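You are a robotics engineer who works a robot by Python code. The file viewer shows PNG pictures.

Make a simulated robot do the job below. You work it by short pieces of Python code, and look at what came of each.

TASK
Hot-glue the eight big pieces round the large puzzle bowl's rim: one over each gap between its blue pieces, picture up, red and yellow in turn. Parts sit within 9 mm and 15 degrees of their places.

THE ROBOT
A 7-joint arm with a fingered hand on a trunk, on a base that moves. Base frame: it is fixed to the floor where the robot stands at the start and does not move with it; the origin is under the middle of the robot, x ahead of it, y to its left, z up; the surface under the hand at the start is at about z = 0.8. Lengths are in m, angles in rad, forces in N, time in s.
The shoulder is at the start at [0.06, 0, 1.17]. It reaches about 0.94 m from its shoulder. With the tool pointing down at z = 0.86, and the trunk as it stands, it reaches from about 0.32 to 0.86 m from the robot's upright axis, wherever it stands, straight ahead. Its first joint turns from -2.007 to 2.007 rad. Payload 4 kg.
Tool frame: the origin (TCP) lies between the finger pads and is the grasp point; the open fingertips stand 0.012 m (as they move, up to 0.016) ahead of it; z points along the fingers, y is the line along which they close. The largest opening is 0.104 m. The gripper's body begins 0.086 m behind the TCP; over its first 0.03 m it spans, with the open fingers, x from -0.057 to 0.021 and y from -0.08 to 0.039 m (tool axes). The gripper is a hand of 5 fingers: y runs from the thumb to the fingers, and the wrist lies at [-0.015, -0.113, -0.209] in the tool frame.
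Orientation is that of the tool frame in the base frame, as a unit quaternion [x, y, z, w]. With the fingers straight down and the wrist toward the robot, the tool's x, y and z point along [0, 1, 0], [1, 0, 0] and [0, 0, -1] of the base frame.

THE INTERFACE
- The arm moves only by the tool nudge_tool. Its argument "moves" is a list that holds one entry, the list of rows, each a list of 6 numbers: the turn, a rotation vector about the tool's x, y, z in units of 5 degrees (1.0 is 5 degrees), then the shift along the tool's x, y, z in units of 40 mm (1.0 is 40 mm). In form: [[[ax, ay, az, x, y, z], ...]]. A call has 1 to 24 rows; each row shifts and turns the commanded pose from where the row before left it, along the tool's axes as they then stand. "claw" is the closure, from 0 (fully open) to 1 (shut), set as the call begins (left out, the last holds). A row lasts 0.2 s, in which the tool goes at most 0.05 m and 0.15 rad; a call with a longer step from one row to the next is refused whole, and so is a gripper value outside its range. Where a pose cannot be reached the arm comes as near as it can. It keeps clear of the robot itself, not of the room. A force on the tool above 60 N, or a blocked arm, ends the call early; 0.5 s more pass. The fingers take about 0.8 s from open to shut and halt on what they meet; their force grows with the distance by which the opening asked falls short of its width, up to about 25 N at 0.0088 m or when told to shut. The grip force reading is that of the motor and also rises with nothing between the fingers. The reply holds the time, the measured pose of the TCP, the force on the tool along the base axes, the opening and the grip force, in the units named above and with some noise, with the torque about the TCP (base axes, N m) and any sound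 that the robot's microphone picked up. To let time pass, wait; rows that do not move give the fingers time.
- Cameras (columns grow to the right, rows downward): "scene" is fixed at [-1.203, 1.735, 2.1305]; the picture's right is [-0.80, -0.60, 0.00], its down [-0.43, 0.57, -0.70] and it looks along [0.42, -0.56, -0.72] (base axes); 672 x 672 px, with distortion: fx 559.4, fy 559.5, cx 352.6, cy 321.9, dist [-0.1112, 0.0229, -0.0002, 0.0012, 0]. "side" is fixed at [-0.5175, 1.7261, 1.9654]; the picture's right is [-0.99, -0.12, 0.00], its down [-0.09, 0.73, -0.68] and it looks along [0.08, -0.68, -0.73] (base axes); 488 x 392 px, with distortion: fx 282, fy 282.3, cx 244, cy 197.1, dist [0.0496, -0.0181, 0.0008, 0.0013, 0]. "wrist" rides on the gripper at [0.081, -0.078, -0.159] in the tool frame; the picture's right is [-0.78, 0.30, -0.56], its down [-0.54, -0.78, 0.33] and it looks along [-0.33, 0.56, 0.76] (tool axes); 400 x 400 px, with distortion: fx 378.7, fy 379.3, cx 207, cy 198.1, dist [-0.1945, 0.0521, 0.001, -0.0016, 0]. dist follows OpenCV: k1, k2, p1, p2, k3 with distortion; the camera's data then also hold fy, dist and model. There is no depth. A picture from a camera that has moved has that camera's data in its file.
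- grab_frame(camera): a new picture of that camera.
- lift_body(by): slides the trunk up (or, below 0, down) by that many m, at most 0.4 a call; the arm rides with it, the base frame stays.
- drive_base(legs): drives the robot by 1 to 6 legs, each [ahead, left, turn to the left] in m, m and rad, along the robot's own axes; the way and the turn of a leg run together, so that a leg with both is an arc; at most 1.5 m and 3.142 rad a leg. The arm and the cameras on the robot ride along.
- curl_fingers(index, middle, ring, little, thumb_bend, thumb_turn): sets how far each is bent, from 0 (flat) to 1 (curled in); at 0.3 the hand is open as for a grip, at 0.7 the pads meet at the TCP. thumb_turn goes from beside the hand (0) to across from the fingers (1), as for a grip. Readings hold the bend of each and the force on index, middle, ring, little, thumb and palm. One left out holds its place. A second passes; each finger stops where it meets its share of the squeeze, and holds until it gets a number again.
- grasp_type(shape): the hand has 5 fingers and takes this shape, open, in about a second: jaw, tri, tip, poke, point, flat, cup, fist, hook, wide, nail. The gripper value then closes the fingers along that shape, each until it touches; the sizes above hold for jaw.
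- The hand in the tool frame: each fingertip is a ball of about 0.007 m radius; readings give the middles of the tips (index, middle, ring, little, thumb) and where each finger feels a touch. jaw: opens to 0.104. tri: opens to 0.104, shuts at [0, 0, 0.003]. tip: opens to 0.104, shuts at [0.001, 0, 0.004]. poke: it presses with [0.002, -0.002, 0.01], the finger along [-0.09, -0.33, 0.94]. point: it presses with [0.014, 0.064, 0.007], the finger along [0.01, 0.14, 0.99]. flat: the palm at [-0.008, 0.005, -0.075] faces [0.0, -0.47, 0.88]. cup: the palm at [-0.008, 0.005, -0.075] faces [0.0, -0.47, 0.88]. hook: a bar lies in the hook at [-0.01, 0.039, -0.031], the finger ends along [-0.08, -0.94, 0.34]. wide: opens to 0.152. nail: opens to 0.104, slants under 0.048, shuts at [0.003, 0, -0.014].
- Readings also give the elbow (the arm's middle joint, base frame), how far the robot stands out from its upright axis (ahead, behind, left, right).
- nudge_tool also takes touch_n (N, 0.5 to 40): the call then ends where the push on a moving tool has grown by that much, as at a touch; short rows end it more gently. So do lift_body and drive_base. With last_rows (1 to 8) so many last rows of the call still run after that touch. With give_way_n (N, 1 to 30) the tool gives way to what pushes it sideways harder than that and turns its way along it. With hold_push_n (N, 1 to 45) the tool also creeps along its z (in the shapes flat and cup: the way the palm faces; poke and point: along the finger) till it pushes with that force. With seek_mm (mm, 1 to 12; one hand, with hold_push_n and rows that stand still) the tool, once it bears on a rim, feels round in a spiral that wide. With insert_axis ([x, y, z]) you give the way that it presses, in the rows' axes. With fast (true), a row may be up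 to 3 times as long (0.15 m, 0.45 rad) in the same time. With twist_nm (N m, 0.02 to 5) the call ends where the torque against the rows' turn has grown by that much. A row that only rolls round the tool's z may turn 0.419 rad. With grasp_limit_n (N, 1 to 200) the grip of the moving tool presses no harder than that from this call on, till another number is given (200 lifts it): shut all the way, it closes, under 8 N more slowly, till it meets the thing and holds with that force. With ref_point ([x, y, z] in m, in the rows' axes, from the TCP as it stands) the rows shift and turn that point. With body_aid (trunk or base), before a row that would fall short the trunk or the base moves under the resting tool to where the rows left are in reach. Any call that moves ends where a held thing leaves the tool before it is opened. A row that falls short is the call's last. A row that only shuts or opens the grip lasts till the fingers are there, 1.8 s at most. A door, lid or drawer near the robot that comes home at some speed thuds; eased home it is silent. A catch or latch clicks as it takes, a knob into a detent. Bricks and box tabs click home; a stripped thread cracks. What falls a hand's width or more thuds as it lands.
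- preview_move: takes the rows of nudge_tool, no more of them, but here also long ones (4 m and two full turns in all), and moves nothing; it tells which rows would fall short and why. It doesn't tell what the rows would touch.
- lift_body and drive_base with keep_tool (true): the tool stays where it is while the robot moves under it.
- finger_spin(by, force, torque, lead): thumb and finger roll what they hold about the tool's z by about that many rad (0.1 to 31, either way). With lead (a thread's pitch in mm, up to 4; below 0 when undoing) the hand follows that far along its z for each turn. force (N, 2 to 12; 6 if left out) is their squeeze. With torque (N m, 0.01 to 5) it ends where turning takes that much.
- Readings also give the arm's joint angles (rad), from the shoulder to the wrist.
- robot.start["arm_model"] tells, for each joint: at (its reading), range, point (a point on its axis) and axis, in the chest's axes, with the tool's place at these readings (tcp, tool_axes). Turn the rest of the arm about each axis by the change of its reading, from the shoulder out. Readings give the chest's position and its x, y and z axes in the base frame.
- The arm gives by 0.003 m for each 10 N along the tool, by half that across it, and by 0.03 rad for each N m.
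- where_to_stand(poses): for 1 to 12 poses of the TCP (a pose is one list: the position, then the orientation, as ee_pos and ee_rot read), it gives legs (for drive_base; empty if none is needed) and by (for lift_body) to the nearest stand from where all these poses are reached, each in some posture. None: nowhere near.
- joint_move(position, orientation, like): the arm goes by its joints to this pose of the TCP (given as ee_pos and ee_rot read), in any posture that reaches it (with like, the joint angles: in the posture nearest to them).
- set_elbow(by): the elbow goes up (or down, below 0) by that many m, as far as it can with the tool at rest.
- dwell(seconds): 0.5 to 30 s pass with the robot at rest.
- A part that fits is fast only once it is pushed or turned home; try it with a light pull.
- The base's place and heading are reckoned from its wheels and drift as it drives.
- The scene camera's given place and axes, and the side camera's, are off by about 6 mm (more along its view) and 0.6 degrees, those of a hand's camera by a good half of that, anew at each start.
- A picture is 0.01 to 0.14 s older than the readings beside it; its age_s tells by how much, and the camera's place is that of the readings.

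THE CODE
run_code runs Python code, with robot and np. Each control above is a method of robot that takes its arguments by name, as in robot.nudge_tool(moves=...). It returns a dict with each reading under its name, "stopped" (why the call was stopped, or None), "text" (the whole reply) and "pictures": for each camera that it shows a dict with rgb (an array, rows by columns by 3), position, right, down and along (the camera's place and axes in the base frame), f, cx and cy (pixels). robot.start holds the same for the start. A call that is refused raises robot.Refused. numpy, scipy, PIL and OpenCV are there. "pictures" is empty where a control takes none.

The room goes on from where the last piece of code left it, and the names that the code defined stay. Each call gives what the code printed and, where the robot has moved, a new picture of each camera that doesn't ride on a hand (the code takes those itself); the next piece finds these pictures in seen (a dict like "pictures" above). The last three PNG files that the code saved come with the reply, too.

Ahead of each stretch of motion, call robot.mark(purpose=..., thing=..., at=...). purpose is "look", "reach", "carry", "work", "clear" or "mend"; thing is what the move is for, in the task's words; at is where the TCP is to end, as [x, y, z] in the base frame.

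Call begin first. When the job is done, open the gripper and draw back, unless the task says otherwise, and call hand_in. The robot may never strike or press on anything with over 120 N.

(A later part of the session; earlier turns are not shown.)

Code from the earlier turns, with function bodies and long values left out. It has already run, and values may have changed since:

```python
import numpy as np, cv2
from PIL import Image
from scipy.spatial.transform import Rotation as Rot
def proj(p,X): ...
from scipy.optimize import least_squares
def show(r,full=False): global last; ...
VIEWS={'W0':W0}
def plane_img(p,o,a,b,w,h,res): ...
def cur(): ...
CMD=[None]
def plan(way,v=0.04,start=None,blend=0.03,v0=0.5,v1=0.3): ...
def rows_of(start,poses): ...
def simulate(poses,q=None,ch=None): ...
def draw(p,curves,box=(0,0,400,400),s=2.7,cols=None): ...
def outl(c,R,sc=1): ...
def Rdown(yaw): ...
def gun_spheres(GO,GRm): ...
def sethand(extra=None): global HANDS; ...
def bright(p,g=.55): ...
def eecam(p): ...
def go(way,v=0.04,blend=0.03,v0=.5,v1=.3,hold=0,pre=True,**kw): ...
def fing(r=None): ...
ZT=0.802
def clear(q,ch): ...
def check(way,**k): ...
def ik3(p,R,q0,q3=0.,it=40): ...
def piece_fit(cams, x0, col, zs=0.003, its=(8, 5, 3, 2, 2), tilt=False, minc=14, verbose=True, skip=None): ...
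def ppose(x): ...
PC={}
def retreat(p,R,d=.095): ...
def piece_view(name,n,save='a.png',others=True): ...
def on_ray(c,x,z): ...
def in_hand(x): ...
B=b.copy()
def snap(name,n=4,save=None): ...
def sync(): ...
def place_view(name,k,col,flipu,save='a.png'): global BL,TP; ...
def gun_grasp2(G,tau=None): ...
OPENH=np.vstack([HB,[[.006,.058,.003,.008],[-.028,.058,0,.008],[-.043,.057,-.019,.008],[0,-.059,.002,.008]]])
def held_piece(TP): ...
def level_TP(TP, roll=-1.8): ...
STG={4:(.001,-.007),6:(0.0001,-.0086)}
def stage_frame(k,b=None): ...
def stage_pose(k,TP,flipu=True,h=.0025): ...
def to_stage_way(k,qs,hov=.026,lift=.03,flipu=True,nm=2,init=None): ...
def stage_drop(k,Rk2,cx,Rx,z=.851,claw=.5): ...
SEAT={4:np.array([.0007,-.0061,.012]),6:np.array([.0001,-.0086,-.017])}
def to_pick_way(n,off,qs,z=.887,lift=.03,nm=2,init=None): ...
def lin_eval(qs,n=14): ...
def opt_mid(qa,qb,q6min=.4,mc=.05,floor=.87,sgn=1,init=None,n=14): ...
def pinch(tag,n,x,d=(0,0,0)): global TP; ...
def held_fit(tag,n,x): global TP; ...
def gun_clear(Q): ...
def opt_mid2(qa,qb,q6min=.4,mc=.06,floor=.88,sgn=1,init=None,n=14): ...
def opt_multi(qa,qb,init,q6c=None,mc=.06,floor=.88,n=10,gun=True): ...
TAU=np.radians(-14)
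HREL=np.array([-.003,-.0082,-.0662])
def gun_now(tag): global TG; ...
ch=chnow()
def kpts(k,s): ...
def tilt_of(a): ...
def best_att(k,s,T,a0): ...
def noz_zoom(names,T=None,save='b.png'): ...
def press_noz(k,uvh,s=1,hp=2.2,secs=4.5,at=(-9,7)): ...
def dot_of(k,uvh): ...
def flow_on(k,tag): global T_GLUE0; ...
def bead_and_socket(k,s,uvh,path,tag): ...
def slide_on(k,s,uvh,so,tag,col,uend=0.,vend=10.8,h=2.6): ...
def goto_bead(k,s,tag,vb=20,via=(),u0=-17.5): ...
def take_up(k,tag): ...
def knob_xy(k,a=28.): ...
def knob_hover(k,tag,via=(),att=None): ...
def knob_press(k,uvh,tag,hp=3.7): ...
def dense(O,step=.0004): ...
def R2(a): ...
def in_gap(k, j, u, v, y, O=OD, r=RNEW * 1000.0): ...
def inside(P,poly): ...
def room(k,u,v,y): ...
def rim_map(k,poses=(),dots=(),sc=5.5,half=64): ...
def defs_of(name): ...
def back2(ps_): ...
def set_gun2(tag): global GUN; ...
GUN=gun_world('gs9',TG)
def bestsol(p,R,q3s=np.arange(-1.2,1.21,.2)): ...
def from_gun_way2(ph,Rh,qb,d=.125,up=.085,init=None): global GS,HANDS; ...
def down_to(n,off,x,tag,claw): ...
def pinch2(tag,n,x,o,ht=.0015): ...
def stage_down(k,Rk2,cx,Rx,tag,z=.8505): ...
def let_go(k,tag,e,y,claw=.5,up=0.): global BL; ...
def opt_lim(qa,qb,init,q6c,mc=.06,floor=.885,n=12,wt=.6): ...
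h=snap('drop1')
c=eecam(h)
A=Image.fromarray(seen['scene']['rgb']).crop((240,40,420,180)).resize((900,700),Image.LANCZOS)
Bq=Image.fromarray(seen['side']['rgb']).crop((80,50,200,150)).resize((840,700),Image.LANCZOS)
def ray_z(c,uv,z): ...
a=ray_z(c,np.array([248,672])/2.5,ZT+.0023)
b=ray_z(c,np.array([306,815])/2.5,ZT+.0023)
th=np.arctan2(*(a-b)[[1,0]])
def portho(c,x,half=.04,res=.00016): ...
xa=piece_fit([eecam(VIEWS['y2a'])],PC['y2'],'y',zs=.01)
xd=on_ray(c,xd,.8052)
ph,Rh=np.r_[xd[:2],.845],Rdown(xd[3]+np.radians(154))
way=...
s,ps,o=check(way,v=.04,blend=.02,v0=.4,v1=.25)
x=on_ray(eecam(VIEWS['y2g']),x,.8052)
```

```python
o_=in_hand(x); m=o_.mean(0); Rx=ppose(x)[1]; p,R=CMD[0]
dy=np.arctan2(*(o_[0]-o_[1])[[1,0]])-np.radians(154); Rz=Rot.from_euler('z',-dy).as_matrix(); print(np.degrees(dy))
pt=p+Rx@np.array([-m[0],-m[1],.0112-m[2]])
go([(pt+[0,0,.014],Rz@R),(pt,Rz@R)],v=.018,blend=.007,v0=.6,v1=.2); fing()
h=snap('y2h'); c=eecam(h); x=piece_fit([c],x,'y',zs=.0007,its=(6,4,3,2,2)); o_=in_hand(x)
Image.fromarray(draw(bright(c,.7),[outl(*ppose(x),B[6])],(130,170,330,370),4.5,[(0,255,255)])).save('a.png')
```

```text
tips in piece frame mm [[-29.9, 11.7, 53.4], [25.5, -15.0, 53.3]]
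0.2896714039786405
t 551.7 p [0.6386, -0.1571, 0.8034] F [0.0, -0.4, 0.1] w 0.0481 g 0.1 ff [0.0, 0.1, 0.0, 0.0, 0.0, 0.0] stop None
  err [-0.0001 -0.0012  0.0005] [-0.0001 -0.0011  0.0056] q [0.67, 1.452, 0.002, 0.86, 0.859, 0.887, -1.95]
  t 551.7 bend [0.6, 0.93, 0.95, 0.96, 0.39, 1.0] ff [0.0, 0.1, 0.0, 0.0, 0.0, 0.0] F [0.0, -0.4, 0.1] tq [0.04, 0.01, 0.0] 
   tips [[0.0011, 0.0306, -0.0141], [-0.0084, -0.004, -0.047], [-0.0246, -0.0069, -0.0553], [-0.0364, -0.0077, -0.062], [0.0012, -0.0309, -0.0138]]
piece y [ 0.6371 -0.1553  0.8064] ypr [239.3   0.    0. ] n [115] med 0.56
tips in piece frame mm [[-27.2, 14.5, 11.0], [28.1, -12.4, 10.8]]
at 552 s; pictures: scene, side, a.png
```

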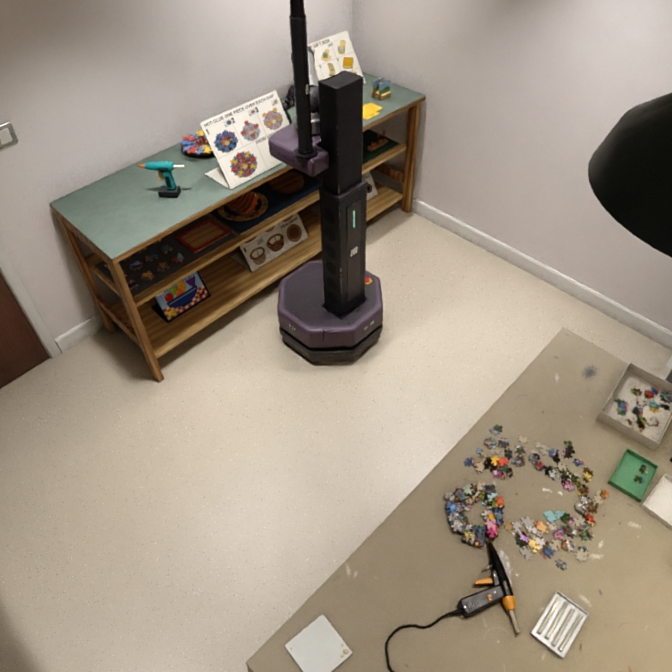

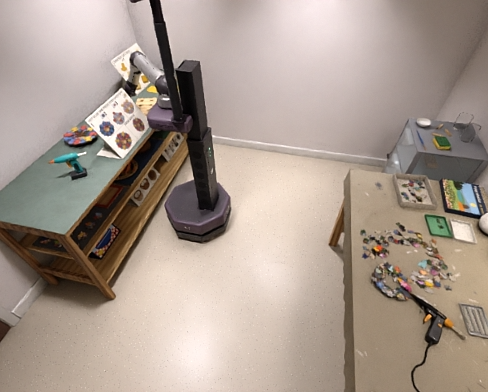

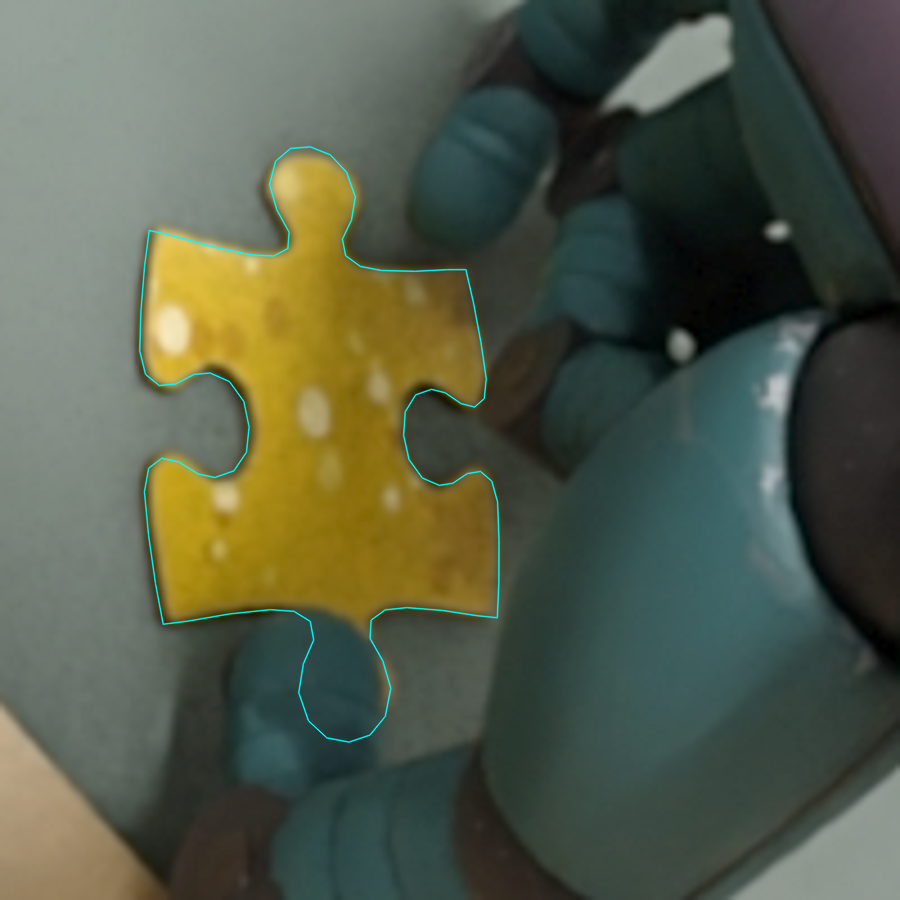

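```python
m=o_.mean(0); Rx=ppose(x)[1]; p,R=CMD[0]
rows=rows_of((p,R),[(p+Rx@np.array([-m[0],-m[1],-.002]),R)])+[[0.]*6]*2
r=robot.nudge_tool(moves=[rows],hold_push_n=3); show(r); print(r['text'].split('\n')[-3:]); sync(); fing()
h=snap('y2i'); c=eecam(h); x=piece_fit([c],x,'y',zs=.0007,its=(6,4,3,2,2)); o_=in_hand(x)
Image.fromarray(draw(bright(c,.7),[outl(*ppose(x),B[6])],(130,170,330,370),4.5,[(0,255,255)])).save('a.png')
```

```text
t 552.7 p [0.6388, -0.1563, 0.7978] F [0.3, 0.4, 0.7] w 0.0481 g 0.0 ff [0.0, 0.0, 0.0, 0.1, 0.0, 0.0] stop None
['stands out: [0.67, 0.276, 0.276, 0.432]', 'chest position: [0.0637, 0.2022, 1.2082]', 'chest axes: [[0.9938, -0.1115, -0.0019], [0.1115, 0.9938, 0.0008], [0.0018, -0.001, 1.0]]']
  t 552.7 bend [0.6, 0.93, 0.95, 0.96, 0.39, 1.0] ff [0.0, 0.0, 0.0, 0.1, 0.0, 0.0] F [0.18, 0.04, -0.08] tq [-0.02, -0.01, -0.01] 
   tips [[0.0011, 0.0306, -0.0141], [-0.0084, -0.004, -0.047], [-0.0246, -0.0069, -0.0553], [-0.0364, -0.0077, -0.062], [0.0012, -0.0309, -0.0138]]
piece y [ 0.6372 -0.1552  0.8065] ypr [239.3   0.    0. ] n [98] med 0.42
tips in piece frame mm [[-27.8, 14.5, 5.3], [27.3, -12.8, 5.1]]
at 553 s; pictures: scene, side, a.png
```

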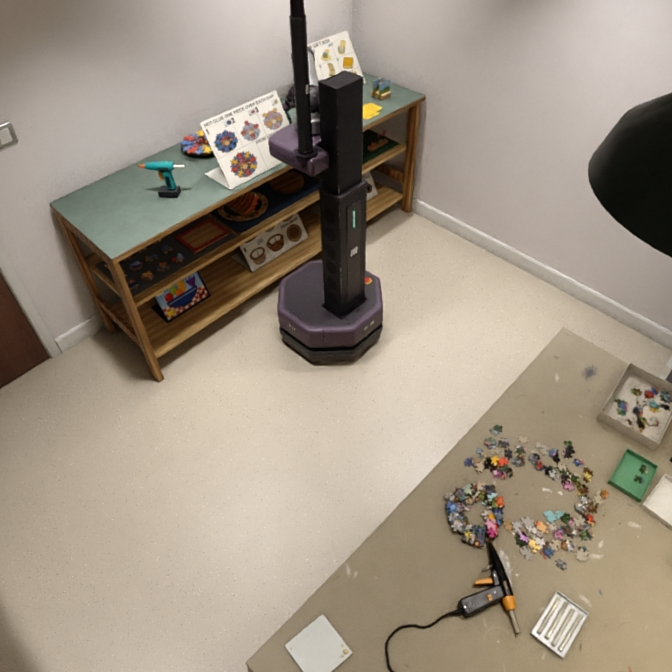

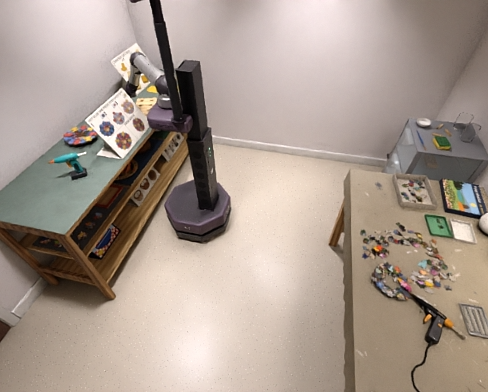

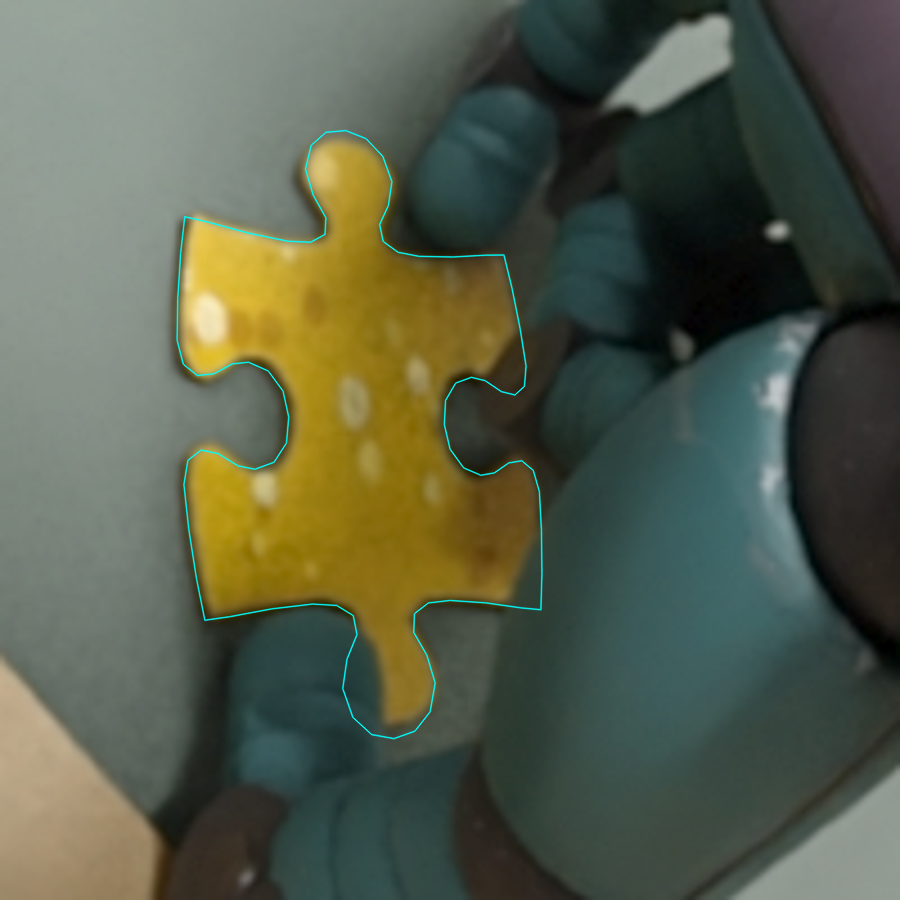

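```python
r=robot.nudge_tool(moves=[[[0.]*6]*4],hold_push_n=3); show(r); sync(); fing()
h=snap('y2j'); c=eecam(h); x=piece_fit([c],x,'y',zs=.0007,its=(6,4,3,2,2)); o_=in_hand(x)
Image.fromarray(draw(bright(c,.7),[outl(*ppose(x),B[6])],(130,170,330,370),4.5,[(0,255,255)])).save('a.png')
```

```text
t 553.7 p [0.6381, -0.1559, 0.7938] F [0.0, -0.2, 2.5] w 0.0471 g 0.1 ff [1.4, 0.1, 0.1, 0.1, 0.8, 0.0] stop None
  t 553.7 bend [0.6, 0.93, 0.95, 0.96, 0.39, 1.0] ff [1.4, 0.1, 0.1, 0.1, 0.8, 0.0] F [-0.06, 0.14, 0.73] tq [-0.01, 0.02, 0.04] 
   tips [[0.0011, 0.0306, -0.0141], [-0.0084, -0.004, -0.047], [-0.0246, -0.0069, -0.0553], [-0.0364, -0.0077, -0.062], [0.0012, -0.0309, -0.0138]] 
   touch: [[0.0046, 0.028, -0.0064], -, -, -, [-0.0019, -0.0253, -0.0058]]
piece y [ 0.6366 -0.1547  0.8066] ypr [239.6   0.    0. ] n [88] med 0.38
tips in piece frame mm [[-27.6, 14.6, 1.3], [27.3, -13.0, 1.1]]
at 554 s; pictures: scene, side, a.png
```

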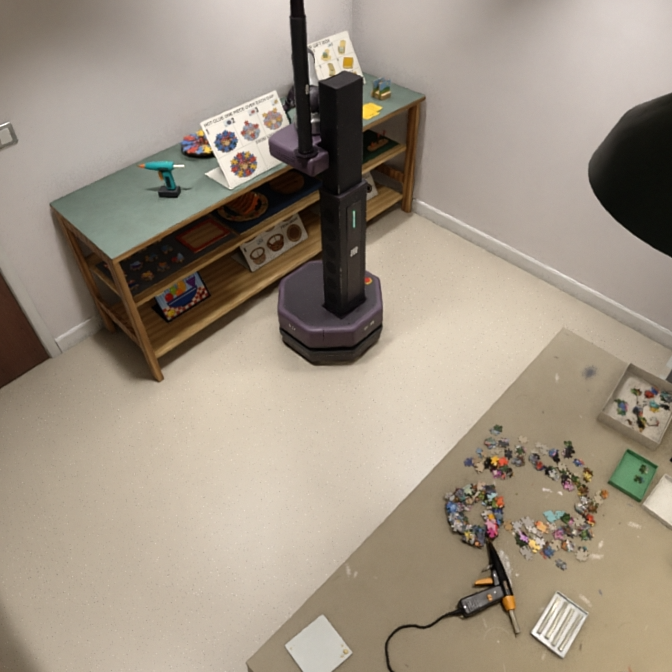

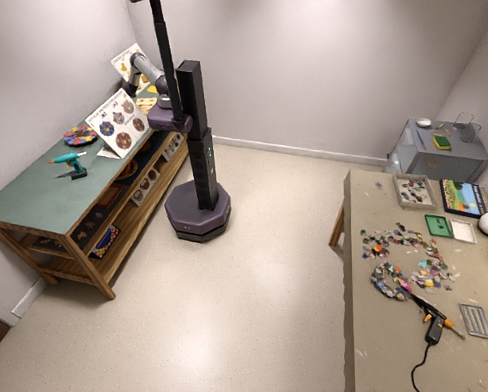

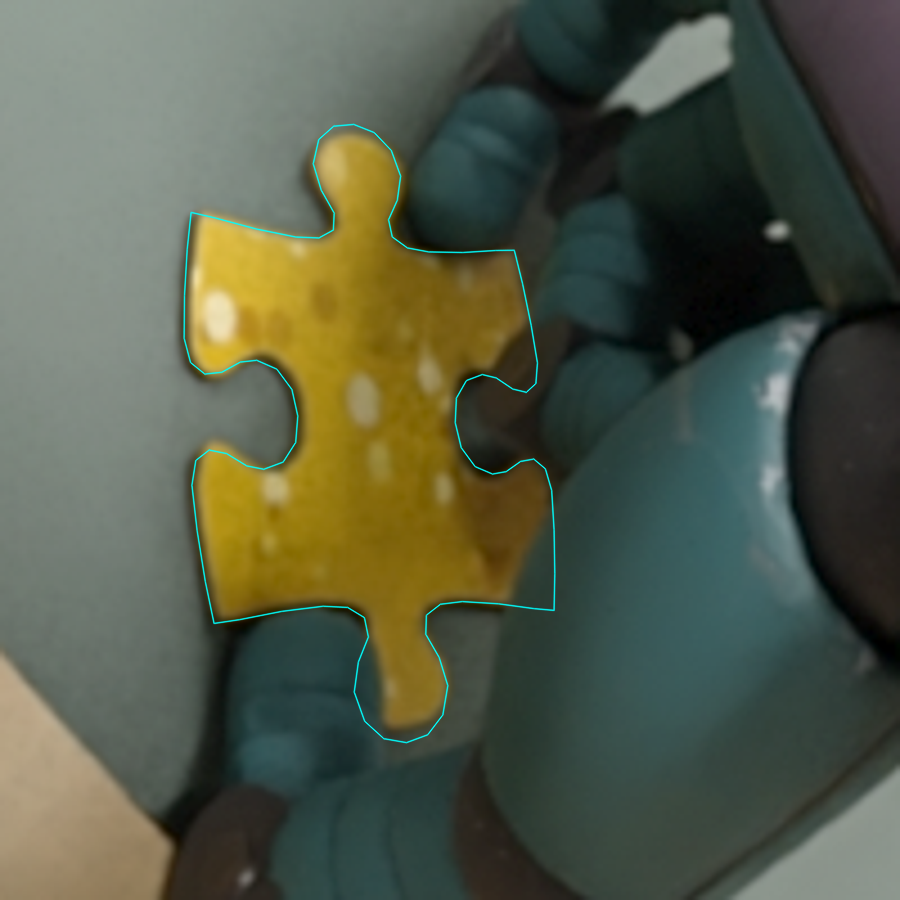

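```python
r=robot.nudge_tool(moves=[[[0.]*6]*3],claw=1,grasp_limit_n=5,hold_push_n=3); show(r); sync(); fing()
h=snap('y2k'); c=eecam(h); p,R=h['ee']; x=piece_fit([c],x,'y',zs=.003,tilt=True,its=(6,4,3,2,2)); o_=in_hand(x)
Image.fromarray(draw(bright(c,.7),[outl(*ppose(x),B[6])],(130,170,330,370),4.5,[(0,255,255)])).save('a.png')
```

```text
t 555.0 p [0.6383, -0.156, 0.7939] F [0.0, 0.1, 3.1] w 0.043 g 5.4 ff [6.6, 0.0, 0.0, 0.0, 5.7, 0.0] stop None
  t 555.0 bend [0.62, 0.97, 0.99, 1.0, 0.42, 1.0] ff [6.6, 0.0, 0.0, 0.0, 5.7, 0.0] F [0.56, 0.0, 3.11] tq [0.02, -0.01, 0.01] 
   tips [[0.0015, 0.0291, -0.0131], [-0.0083, -0.0048, -0.0528], [-0.0251, -0.0073, -0.0609], [-0.0356, -0.0078, -0.0669], [0.0015, -0.0295, -0.0146]] 
   touch: [[0.0, 0.0263, -0.0084], -, -, -, [0.0035, -0.0256, -0.0075]]
piece y [ 0.6352 -0.1541  0.8069] ypr [235.9   0.    0.1] n [90] med 0.38
tips in piece frame mm [[-27.5, 13.6, 0.1], [26.4, -9.4, 1.7]]
at 555 s; pictures: scene, side, a.png
```

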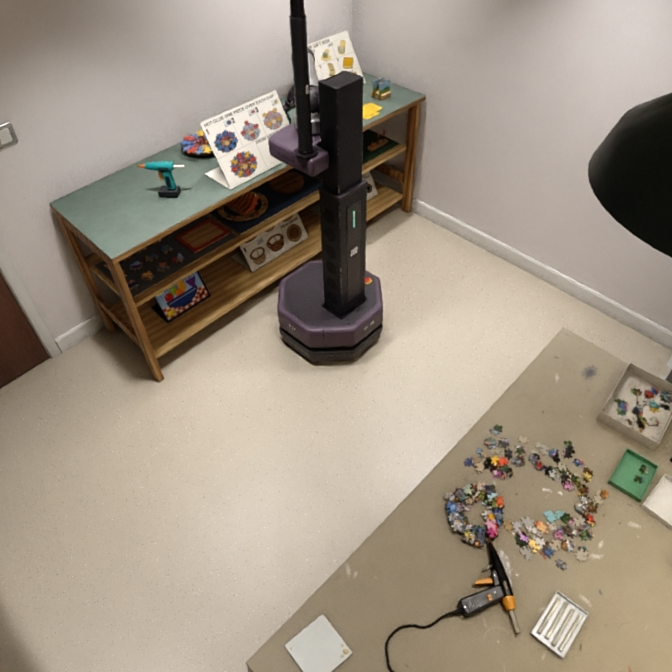

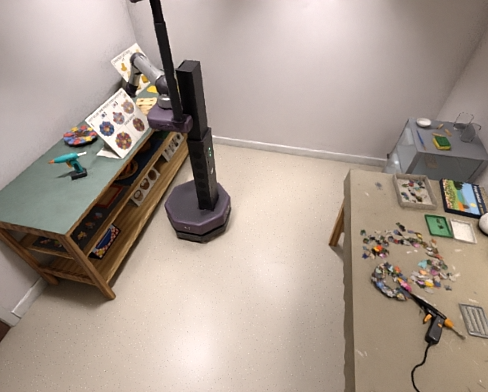

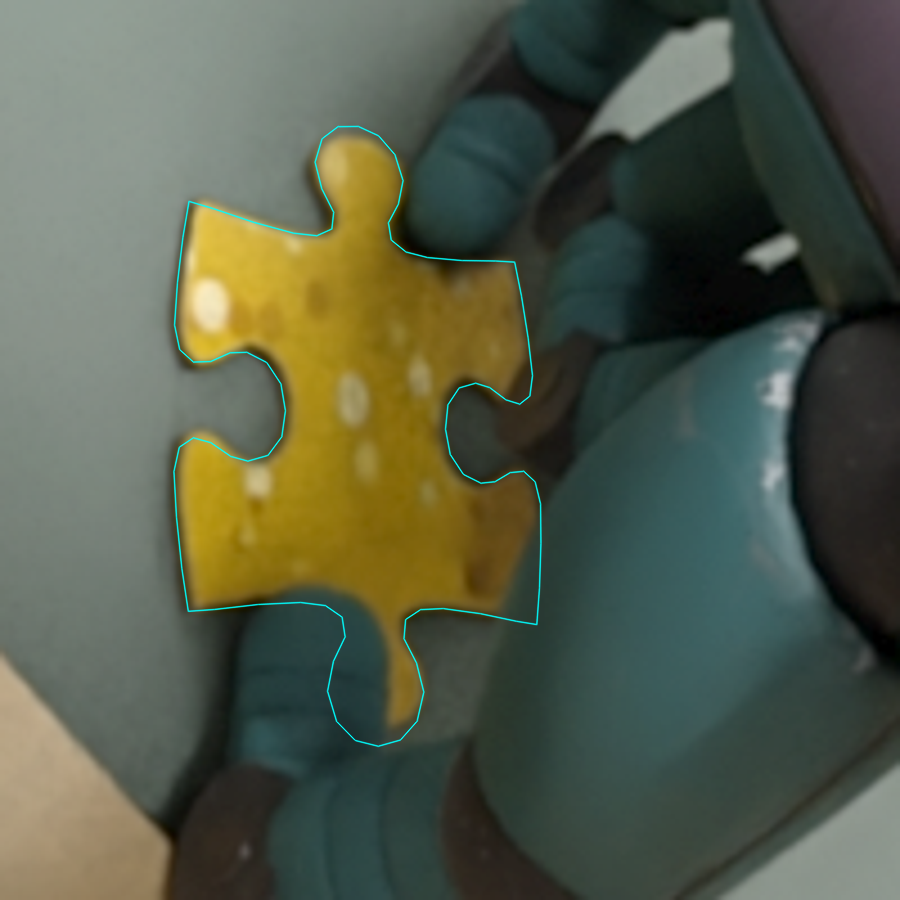

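```python
p,R=cur(); cx,Rx=ppose(x); TP=(R.T@(cx-p),R.T@Rx); print(TP[0])
p,R=CMD[0]; rows=rows_of((p,R),[(p+[0,0,z],R) for z in (.004,.011,.019)])
robot.mark(purpose='mend',thing='dropped yellow piece',at=(p+[0,0,.019]).round(3).tolist())
r=robot.nudge_tool(moves=[rows]); show(r); sync(); fing()
h=snap('y2l'); c=eecam(h); p,R=h['ee']; x=piece_fit([c],np.r_[p+R@TP[0],Rot.from_matrix(R@TP[1]).as_euler('ZYX')],'y',zs=.003,tilt=True,its=(6,4,3,2,2)); o_=in_hand(x)
Image.fromarray(draw(bright(c,.7),[outl(*ppose(x),B[6])],(130,170,330,370),4.5,[(0,255,255)])).save('a.png')
```

```text
[ 0.0032 -0.0016 -0.013 ]
t 556.2 p [0.6377, -0.1554, 0.8129] F [-0.1, -0.7, -0.1] w 0.0426 g 4.8 ff [5.6, 0.1, 0.0, 0.0, 5.4, 0.0] stop None
  t 556.2 bend [0.62, 1.0, 1.0, 1.0, 0.42, 1.0] ff [5.6, 0.1, 0.0, 0.0, 5.4, 0.0] F [-0.1, -0.7, -0.1] tq [-0.03, 0.04, 0.02] 
   tips [[0.0013, 0.0289, -0.0131], [-0.0075, -0.0034, -0.0567], [-0.0259, -0.0049, -0.0642], [-0.0368, -0.0059, -0.0692], [0.0015, -0.0295, -0.0146]] 
   touch: [[-0.0006, 0.0257, -0.008], -, -, -, [0.0043, -0.025, -0.0083]]
piece y [ 0.6344 -0.1536  0.8248] ypr [-125.2   -2.1   -0.6] n [95] med 0.39
tips in piece frame mm [[-27.7, 13.2, 2.3], [26.5, -8.6, 1.7]]
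at 556 s; pictures: scene, side, a.png
```

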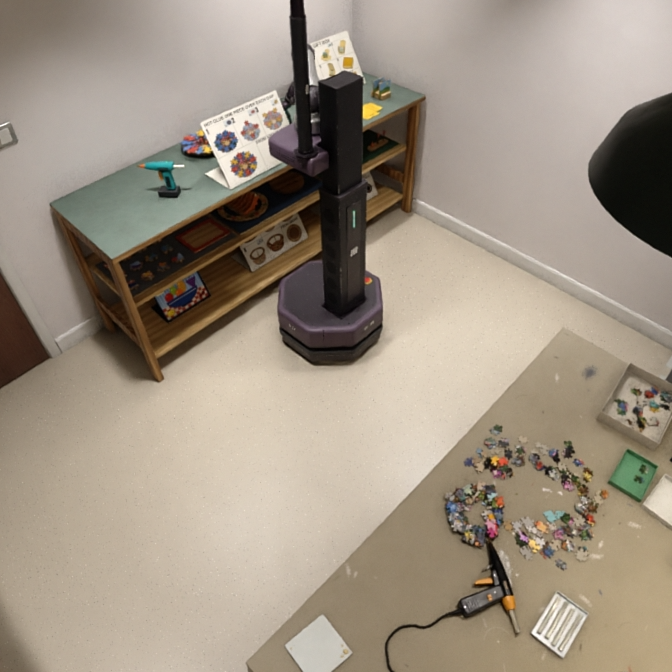

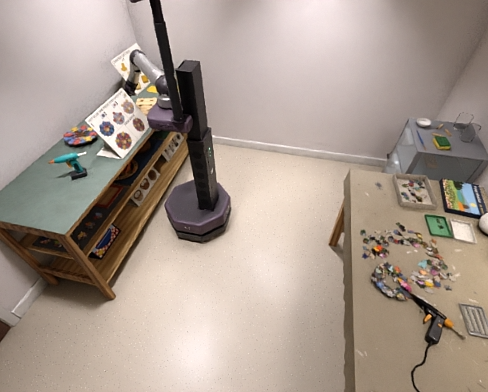

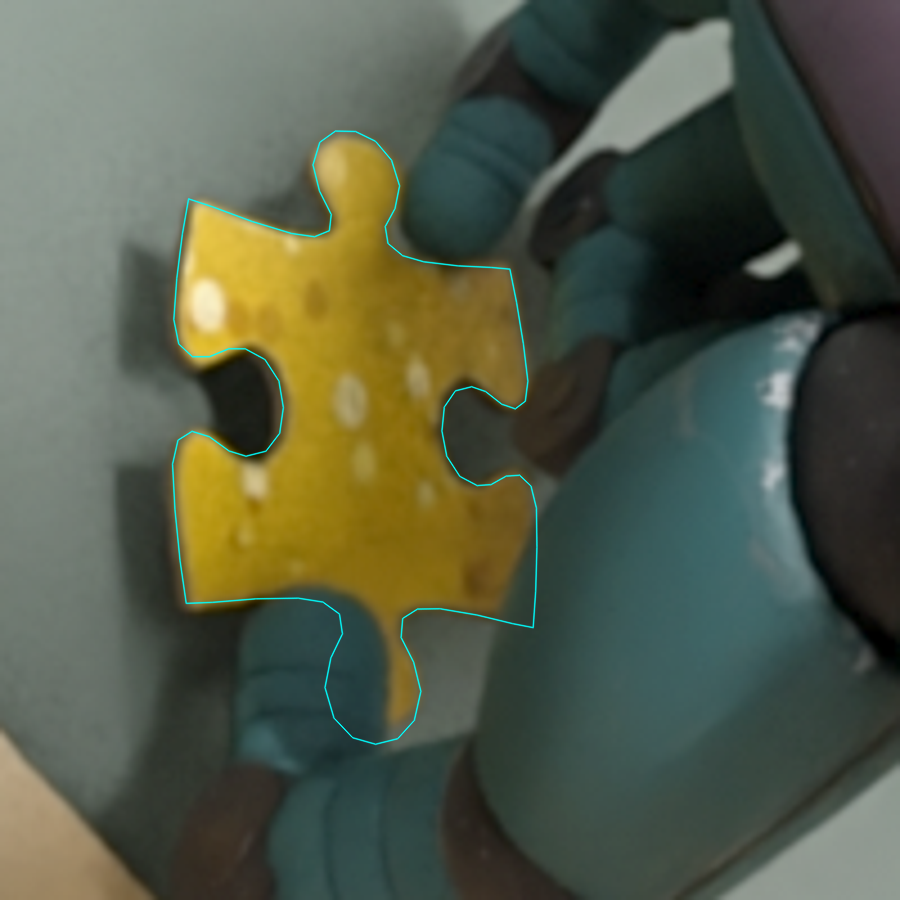

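```python
p,R=cur(); xr=on_ray(eecam(VIEWS['y2l']),x,p[2]+.0098); cx,Rx=ppose(xr); TP=level_TP((R.T@(cx-p),R.T@Rx),0.); print(TP[0])
sethand(held_piece(TP)); pp,Rp=stage_pose(1,TP,True); p,R=CMD[0]
Rm=lambda f: Rot.from_rotvec(f*Rot.from_matrix(Rp@R.T).as_rotvec()).as_matrix()@R
print(np.degrees(Rot.from_matrix(Rp@R.T).as_rotvec()))
for xm,ym in ((.76,-.03),(.78,-.04),(.8,-.05)):
    way=[(p+[.012,.003,.025],R),(np.array([xm,ym,.866]),Rm(.3)),(np.array([.815,.15,.872]),Rm(.7)),(pp+[-.003,-.012,.036],Rp),(pp+[0,0,.02],Rp)]
    s,ps,o=check(way,v=.04,blend=.03,v0=.3,v1=.2)
print(np.c_[[p for p,R in ps],o[:,1:5],o[:,5:]].round(2))
q,e_=ik3(pp+[0,0,.003],Rp,o[-1,5:],o[-1,7]); print(q.round(2),e_,np.round(clear(q,ch),3))
```

```text
[ 0.0022 -0.0007 -0.0098]
[ 0.1036 -0.1081  3.3311]
16 rows; ikerr 0.0001 clear card/wall/table/bowl [0.0422 0.0404 0.0282 0.0115] q [-0.15  1.49 -0.1   0.62  0.81  0.62 -1.15] maxdq [0.07 0.03 0.02 0.06 0.01 0.04 0.08] q2max 1.49
16 rows; ikerr 0.0001 clear card/wall/table/bowl [0.043  0.0404 0.0285 0.0115] q [-0.15  1.49 -0.1   0.62  0.81  0.62 -1.15] maxdq [0.07 0.04 0.02 0.07 0.01 0.06 0.08] q2max 1.49
16 rows; ikerr 0.0002 clear card/wall/table/bowl [0.0412 0.0404 0.0288 0.0115] q [-0.15  1.49 -0.1   0.62  0.81  0.62 -1.15] maxdq [0.07 0.06 0.03 0.12 0.02 0.08 0.1 ] q2max 1.53
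[[ 0.65 -0.15  0.83  0.06  0.19  0.03  0.23  0.66  1.4   0.    0.89  0.85  0.89 -1.91]
 [ 0.67 -0.14  0.84  0.06  0.17  0.04  0.22  0.61  1.39 -0.01  0.86  0.84  0.89 -1.85]
 [ 0.7  -0.12  0.85  0.06  0.14  0.05  0.19  0.55  1.41 -0.01  0.8   0.84  0.89 -1.77]
 [ 0.73 -0.1   0.85  0.05  0.11  0.05  0.16  0.49  1.44 -0.03  0.71  0.83  0.91 -1.68]
 [ 0.77 -0.07  0.86  0.04  0.09  0.06  0.14  0.43  1.49 -0.05  0.59  0.81  0.93 -1.58]
 [ 0.79 -0.05  0.87  0.04  0.06  0.07  0.11  0.37  1.53 -0.07  0.48  0.8   0.95 -1.48]
 [ 0.8  -0.01  0.87  0.05  0.06  0.07  0.08  0.31  1.48 -0.06  0.58  0.81  0.88 -1.48]
 [ 0.81  0.03  0.87  0.06  0.06  0.07  0.05  0.26  1.42 -0.04  0.69  0.82  0.81 -1.49]
 [ 0.81  0.07  0.87  0.07  0.06  0.07  0.03  0.2   1.38 -0.03  0.77  0.83  0.74 -1.48]
 [ 0.81  0.11  0.87  0.07  0.06  0.07  0.03  0.15  1.35 -0.01  0.83  0.84  0.68 -1.47]
 [ 0.82  0.15  0.87  0.07  0.06  0.07  0.03  0.08  1.34 -0.01  0.86  0.85  0.64 -1.43]
 [ 0.83  0.19  0.87  0.07  0.06  0.07  0.03  0.02  1.36 -0.03  0.83  0.84  0.62 -1.37]
 [ 0.84  0.22  0.87  0.07  0.05  0.07  0.03 -0.05  1.38 -0.05  0.78  0.83  0.61 -1.29]
 [ 0.85  0.25  0.87  0.07  0.04  0.07  0.03 -0.11  1.42 -0.08  0.71  0.82  0.62 -1.22]
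 [ 0.85  0.27  0.86  0.06  0.04  0.06  0.02 -0.14  1.46 -0.1   0.65  0.81  0.62 -1.17]
 [ 0.85  0.28  0.85  0.05  0.04  0.05  0.01 -0.15  1.49 -0.1   0.62  0.81  0.62 -1.15]]
[-0.15  1.53 -0.1   0.58  0.82  0.62 -1.16] 8.336354342394857e-06 [ 0.039  0.04   0.034 -0.005]
at 556 s; pictures: none, as the robot has not moved
```

```python
way=[(p+[.012,.003,.025],R),(np.array([.775,-.037,.864]),Rm(.3)),(np.array([.815,.15,.866]),Rm(.7)),(pp+[-.003,-.012,.032],Rp),(pp+[0,0,.02],Rp)]
robot.mark(purpose='carry',thing='yellow piece to the rim',at=way[-1][0].round(3).tolist())
go(way,v=.04,blend=.03,v0=.3,v1=.2); sync(); fing()
TPn=TP; cc,Rk2,cx,Rx=place_view('y2m',1,'y',True)
```

```text
t 560.6 p [0.8539, 0.2815, 0.8511] F [0.0, -0.4, 0.0] w 0.0426 g 5.0 ff [5.5, 0.0, 0.1, 0.0, 5.0, 0.1] stop None
  err [-0.0011  0.0007  0.0005] [ 0.0009 -0.0027  0.0035] q [-0.141, 1.464, -0.068, 0.653, 0.789, 0.602, -1.168]
   ['touch: [[-0.0015, 0.0262, -0.0085], -, -, -, [0.0041, -0.025, -0.0082]]']
  t 560.6 bend [0.62, 1.0, 1.0, 1.0, 0.42, 1.0] ff [5.5, 0.0, 0.1, 0.0, 5.0, 0.1] F [0.0, -0.4, 0.0] tq [0.0, -0.05, 0.0] 
   tips [[0.0013, 0.0289, -0.0131], [-0.0075, -0.0034, -0.0567], [-0.0259, -0.0049, -0.0642], [-0.0368, -0.0059, -0.0692], [0.0015, -0.0295, -0.0146]] 
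   touch: [[-0.0015, 0.0262, -0.0085], -, -, -, [0.0041, -0.025, -0.0082]]
bowl local d(mm) [-0.1 -0.7  0.2] dphi 0.14 n 144 med 0.40
piece y [0.8531 0.2822 0.8612] ypr [-121.    -0.4   -1.6] n [95] med 0.49
piece in gap frame (u,v,h) mm [ 1.8 -6.8 23. ] ypr [ 0.8 -0.4 -1.6] TP [ 1.8 -0.3 -9.9]
at 561 s; pictures: scene, side, a.png
```

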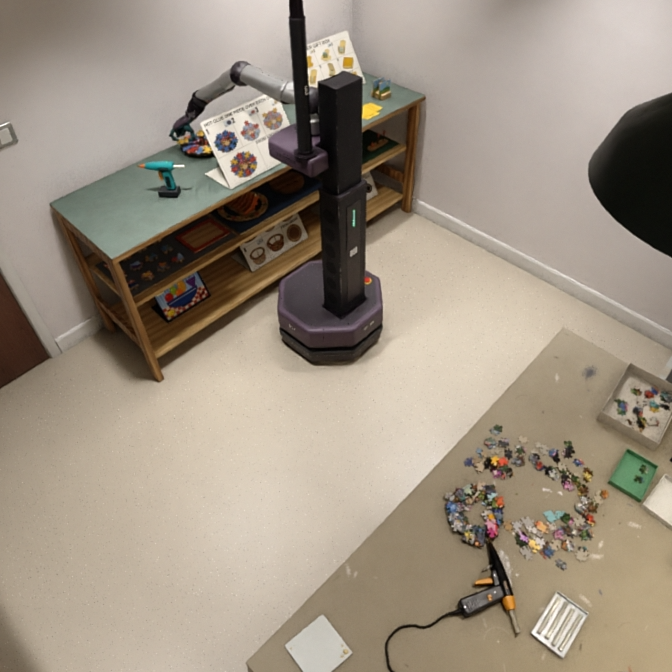

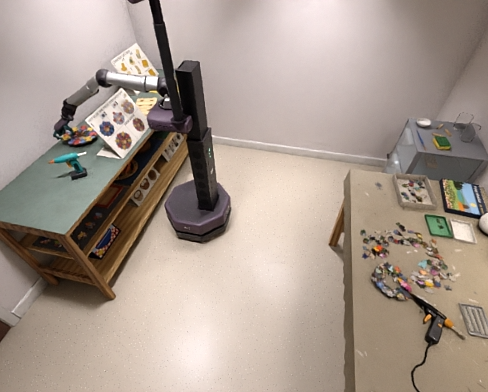

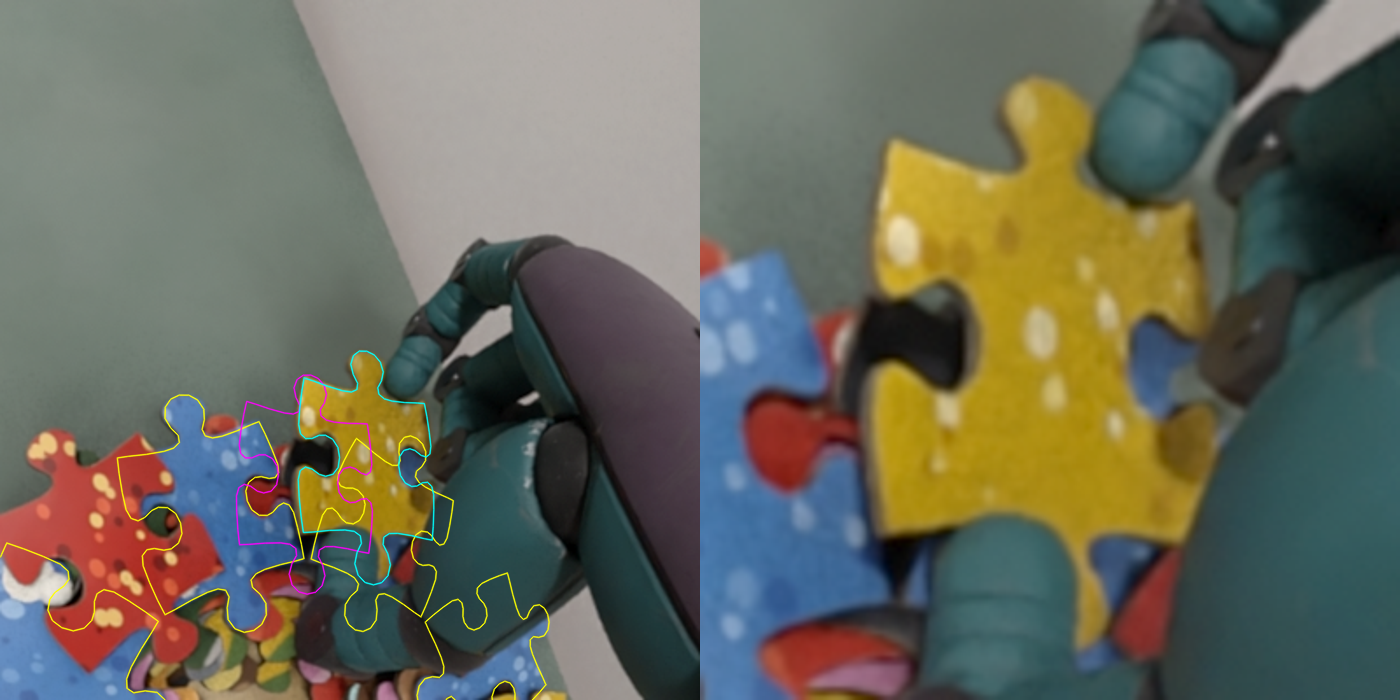

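```python
STG[1]=(.0008,-.007)
e,y=stage_down(1,Rk2,cx,Rx,'y2n',z=.8342); fing()
if abs(e[0]-.8)<2.5 and abs(e[1]+7)<2: let_go(1,'y2o',e,y,claw=.54); fing()
```

```text
t 561.6 p [0.8531, 0.2802, 0.8345] F [-0.1, -0.3, -0.3] w 0.0426 g 5.1 ff [5.5, 0.0, 0.0, 0.0, 4.9, 0.1] stop None
  err [-0.001   0.0002  0.0003] [0.0005 0.0033 0.0005] q [-0.141, 1.501, -0.068, 0.628, 0.789, 0.586, -1.157]
   ['touch: [[-0.0008, 0.0255, -0.008], -, -, -, [0.0046, -0.0248, -0.0088]]']
bowl local d(mm) [-0.3 -0.1 -0.3] dphi 0.07 n 132 med 0.51
piece y [0.852  0.2816 0.8444] ypr [-121.5   -0.4   -1.1] n [95] med 0.50
piece in gap frame (u,v,h) mm [ 0.3 -6.7  6.8] ypr [ 0.4 -0.4 -1.1] TP [ 1.8 -0.6 -9.9]
room [ 4.4 14. ]
  t 561.6 bend [0.62, 1.0, 1.0, 1.0, 0.42, 1.0] ff [5.5, 0.0, 0.0, 0.0, 4.9, 0.1] F [-0.1, -0.3, -0.3] tq [0.0, 0.0, 0.0] 
   tips [[0.0013, 0.0289, -0.0131], [-0.0075, -0.0034, -0.0567], [-0.0259, -0.0049, -0.0642], [-0.0368, -0.0059, -0.0692], [0.0015, -0.0295, -0.0146]] 
   touch: [[-0.0008, 0.0255, -0.008], -, -, -, [0.0046, -0.0248, -0.0088]]
t 562.9 p [0.8532, 0.2801, 0.8345] F [0.5, -0.8, -0.6] w 0.0479 g 0.2 ff [0.0, 0.0, 0.0, 0.0, 0.1, 0.0] stop None
bowl local d(mm) [-0.3 -0.1 -0.3] dphi 0.11 n 130 med 0.50
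piece y [0.8537 0.2809 0.8399] ypr [-121.4    0.     0. ] n [91] med 0.60
seat (u,v) mm [ 0.6 -8.5] yaw 0.5
piece y [0.8517 0.2815 0.8431] ypr [-121.4    1.5   -0.6] n [99] med 0.47
y2o [ 0.  -6.5  5.6] [ 0.4  1.5 -0.6]
room [ 3.3 15.8]
  t 562.9 bend [0.59, 0.93, 0.97, 0.98, 0.39, 1.0] ff [0.0, 0.0, 0.0, 0.0, 0.1, 0.0] F [-0.12, -0.08, -0.19] tq [-0.01, 0.0, 0.01] 
   tips [[0.0014, 0.0308, -0.0123], [-0.0075, -0.0033, -0.0478], [-0.0246, -0.0078, -0.0584], [-0.037, -0.0061, -0.0644], [0.0007, -0.0311, -0.0137]]
at 563 s; pictures: scene, side, a.png, b.png
```

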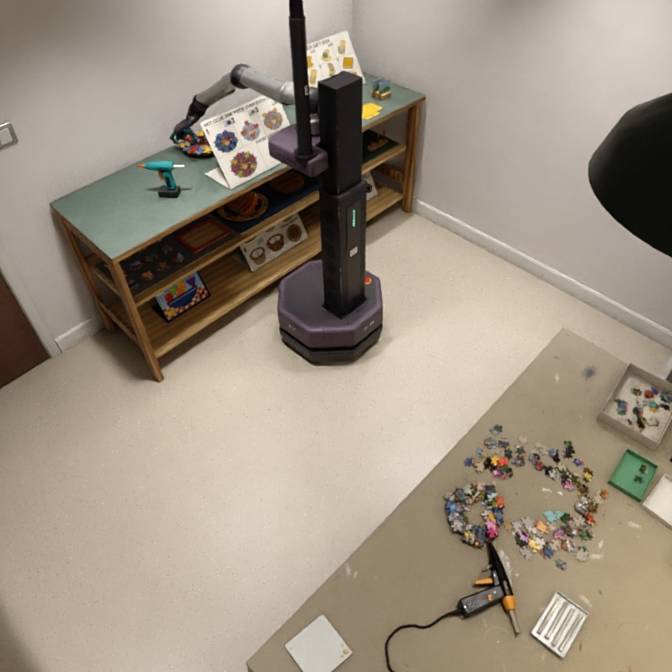

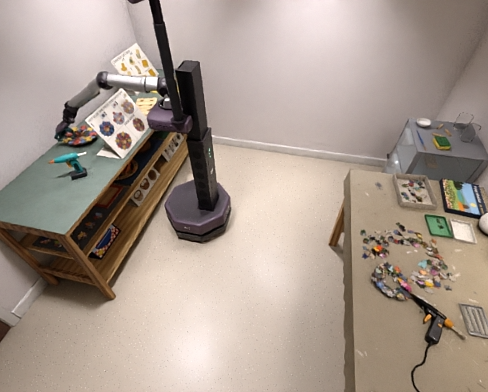

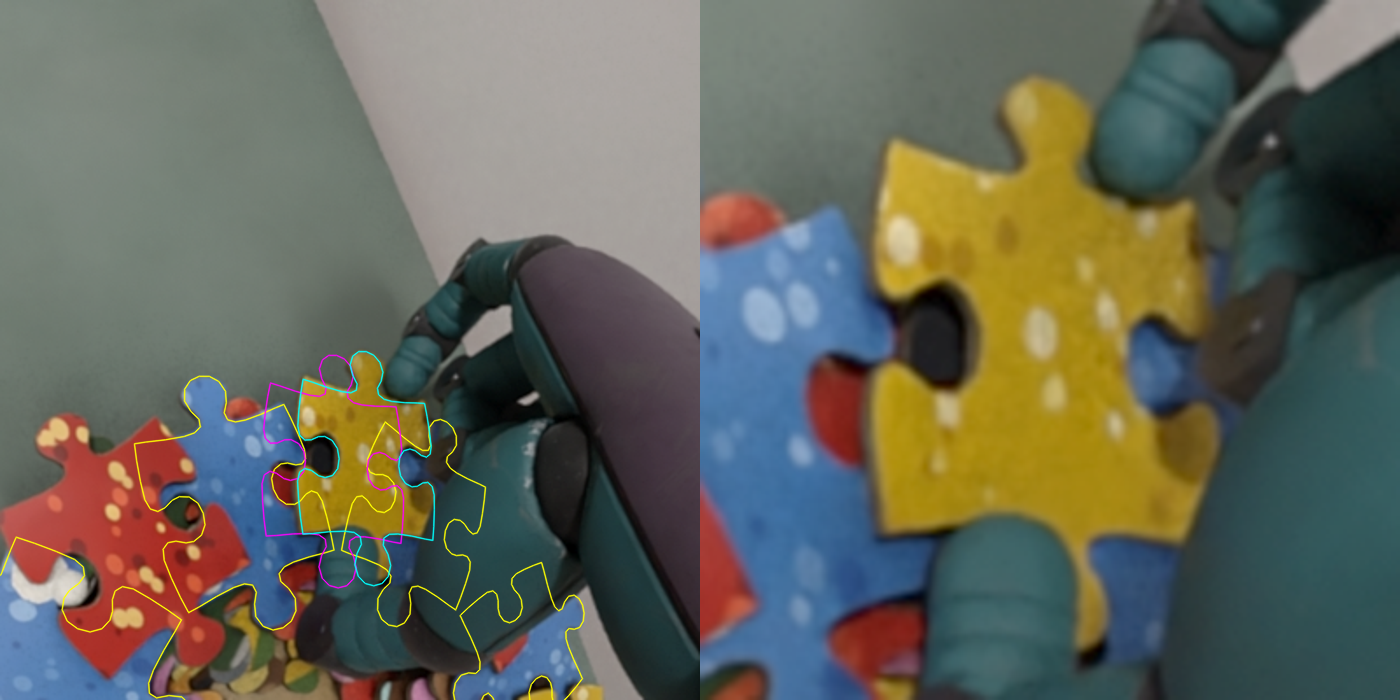

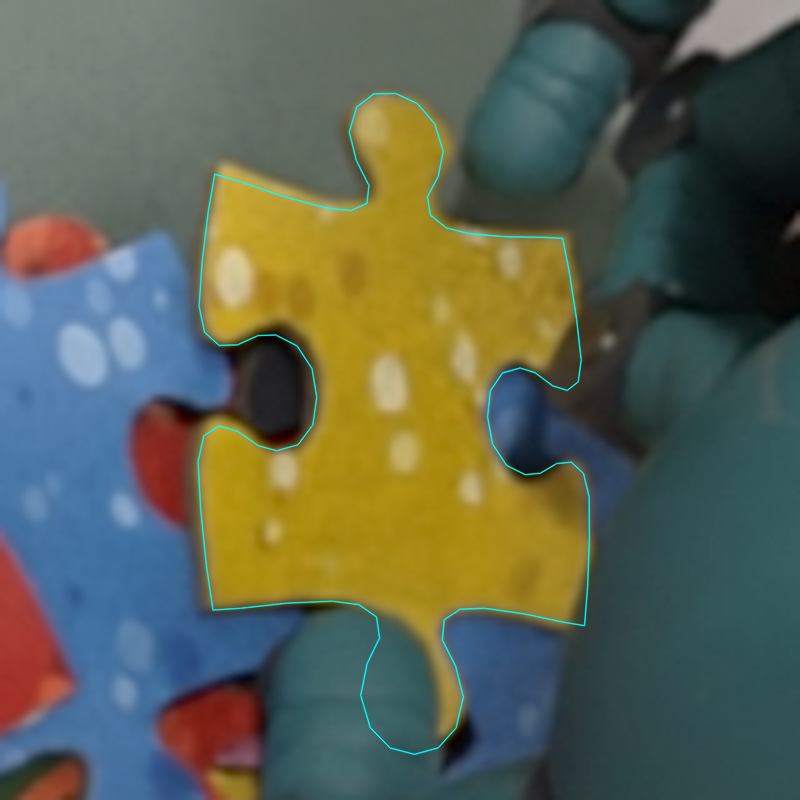

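```python
SEAT[1]=np.array([.0004,-.0078,.008])
print(SEAT); print(GUN[0],np.degrees(GUN[1]),np.degrees(TAU),HREL)
HANDS=OPENH; GS=gun_spheres(GUN[0],Rot.from_euler('z',GUN[1]).as_matrix()); pg,Rg=gun_grasp2(GUN)
qg,e_=ik3(pg,Rg,[-1.0,1.7,0,.9,1.2,-1.47,.9]); print('grasp',qg.round(2),e_,np.round(clear(qg,ch),3))
pu=retreat(pg,Rg,.125)[0]+[0,0,.035]; qu=ik3(pu,Rg,[-1.19,1.48,0,1.32,1.54,-1.52,1.15])[0]; print(qu.round(2))
p,R=CMD[0]; w0=[(p+[0,0,.022],R),(p+[-.02,.015,.07],R)]; qa=simulate(plan(w0)[1])[-1,5:]; print(qa.round(2))
pu2=retreat(pg,Rg,.125)[0]+[0,0,.085]; qu2=ik3(pu2,Rg,qu)[0]
Z=opt_multi(qa,qu2,[[-.6,.8,0,1.6,1.2,-.6,0.]],q6c=(0,-1,.5),mc=.06,floor=.89,n=14)
```

```text
{4: array([ 0.0007, -0.0061,  0.012 ]), 6: array([-0.    , -0.0083, -0.0334]), 0: array([-0.0029,  0.0072, -0.076 ]), 3: array([ 0.0005,  0.0057, -0.0073]), 7: array([ 0.0008, -0.0074, -0.0258]), 5: array([ 0.0015,  0.0074, -0.0752]), 1: array([ 0.0004, -0.0078,  0.008 ])}
[0.632  0.57   0.8046] 33.5950683423658 -14.0 [-0.003  -0.0082 -0.0662]
grasp [-1.01  1.63  0.    0.97  1.28 -1.35  1.  ] 1.7657632400645455e-05 [0.156 0.267 0.032 0.196]
[-1.13  1.41  0.    1.53  1.33 -1.48  1.32]
[-0.17  1.28 -0.06  0.88  0.8   0.55 -1.17]
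[[-0.81  0.65 -0.05  1.84  0.83 -0.69  0.19]] card 0.059 wall 0.046 low 0.894 gun 0.027
[[ 0.833  0.297  0.905  0.091  0.046  0.894  0.243  0.232]
 [ 0.825  0.346  0.928  0.092  0.059  0.915  0.203  3.125]
 [ 0.811  0.392  0.954  0.083  0.083  0.937  0.179  7.675]
 [ 0.789  0.432  0.983  0.064  0.114  0.962  0.149 13.625]
 [ 0.761  0.465  1.014  0.059  0.149  0.989  0.108 20.88 ]
 [ 0.728  0.492  1.05   0.072  0.189  1.021  0.088 29.323]
 [ 0.689  0.51   1.088  0.087  0.232  1.056  0.098 38.823]
 [ 0.667  0.516  1.108  0.098  0.255  1.076  0.113 43.927]
 [ 0.666  0.529  1.085  0.081  0.26   1.056  0.093 50.005]
 [ 0.66   0.536  1.062  0.072  0.27   1.037  0.074 56.174]
 [ 0.649  0.539  1.04   0.075  0.284  1.015  0.058 62.434]
 [ 0.635  0.537  1.018  0.078  0.303  0.986  0.044 68.846]
 [ 0.615  0.531  0.998  0.078  0.326  0.959  0.032 75.499]
 [ 0.591  0.522  0.981  0.076  0.353  0.933  0.027 82.483]]
at 563 s; pictures: none, as the robot has not moved
```

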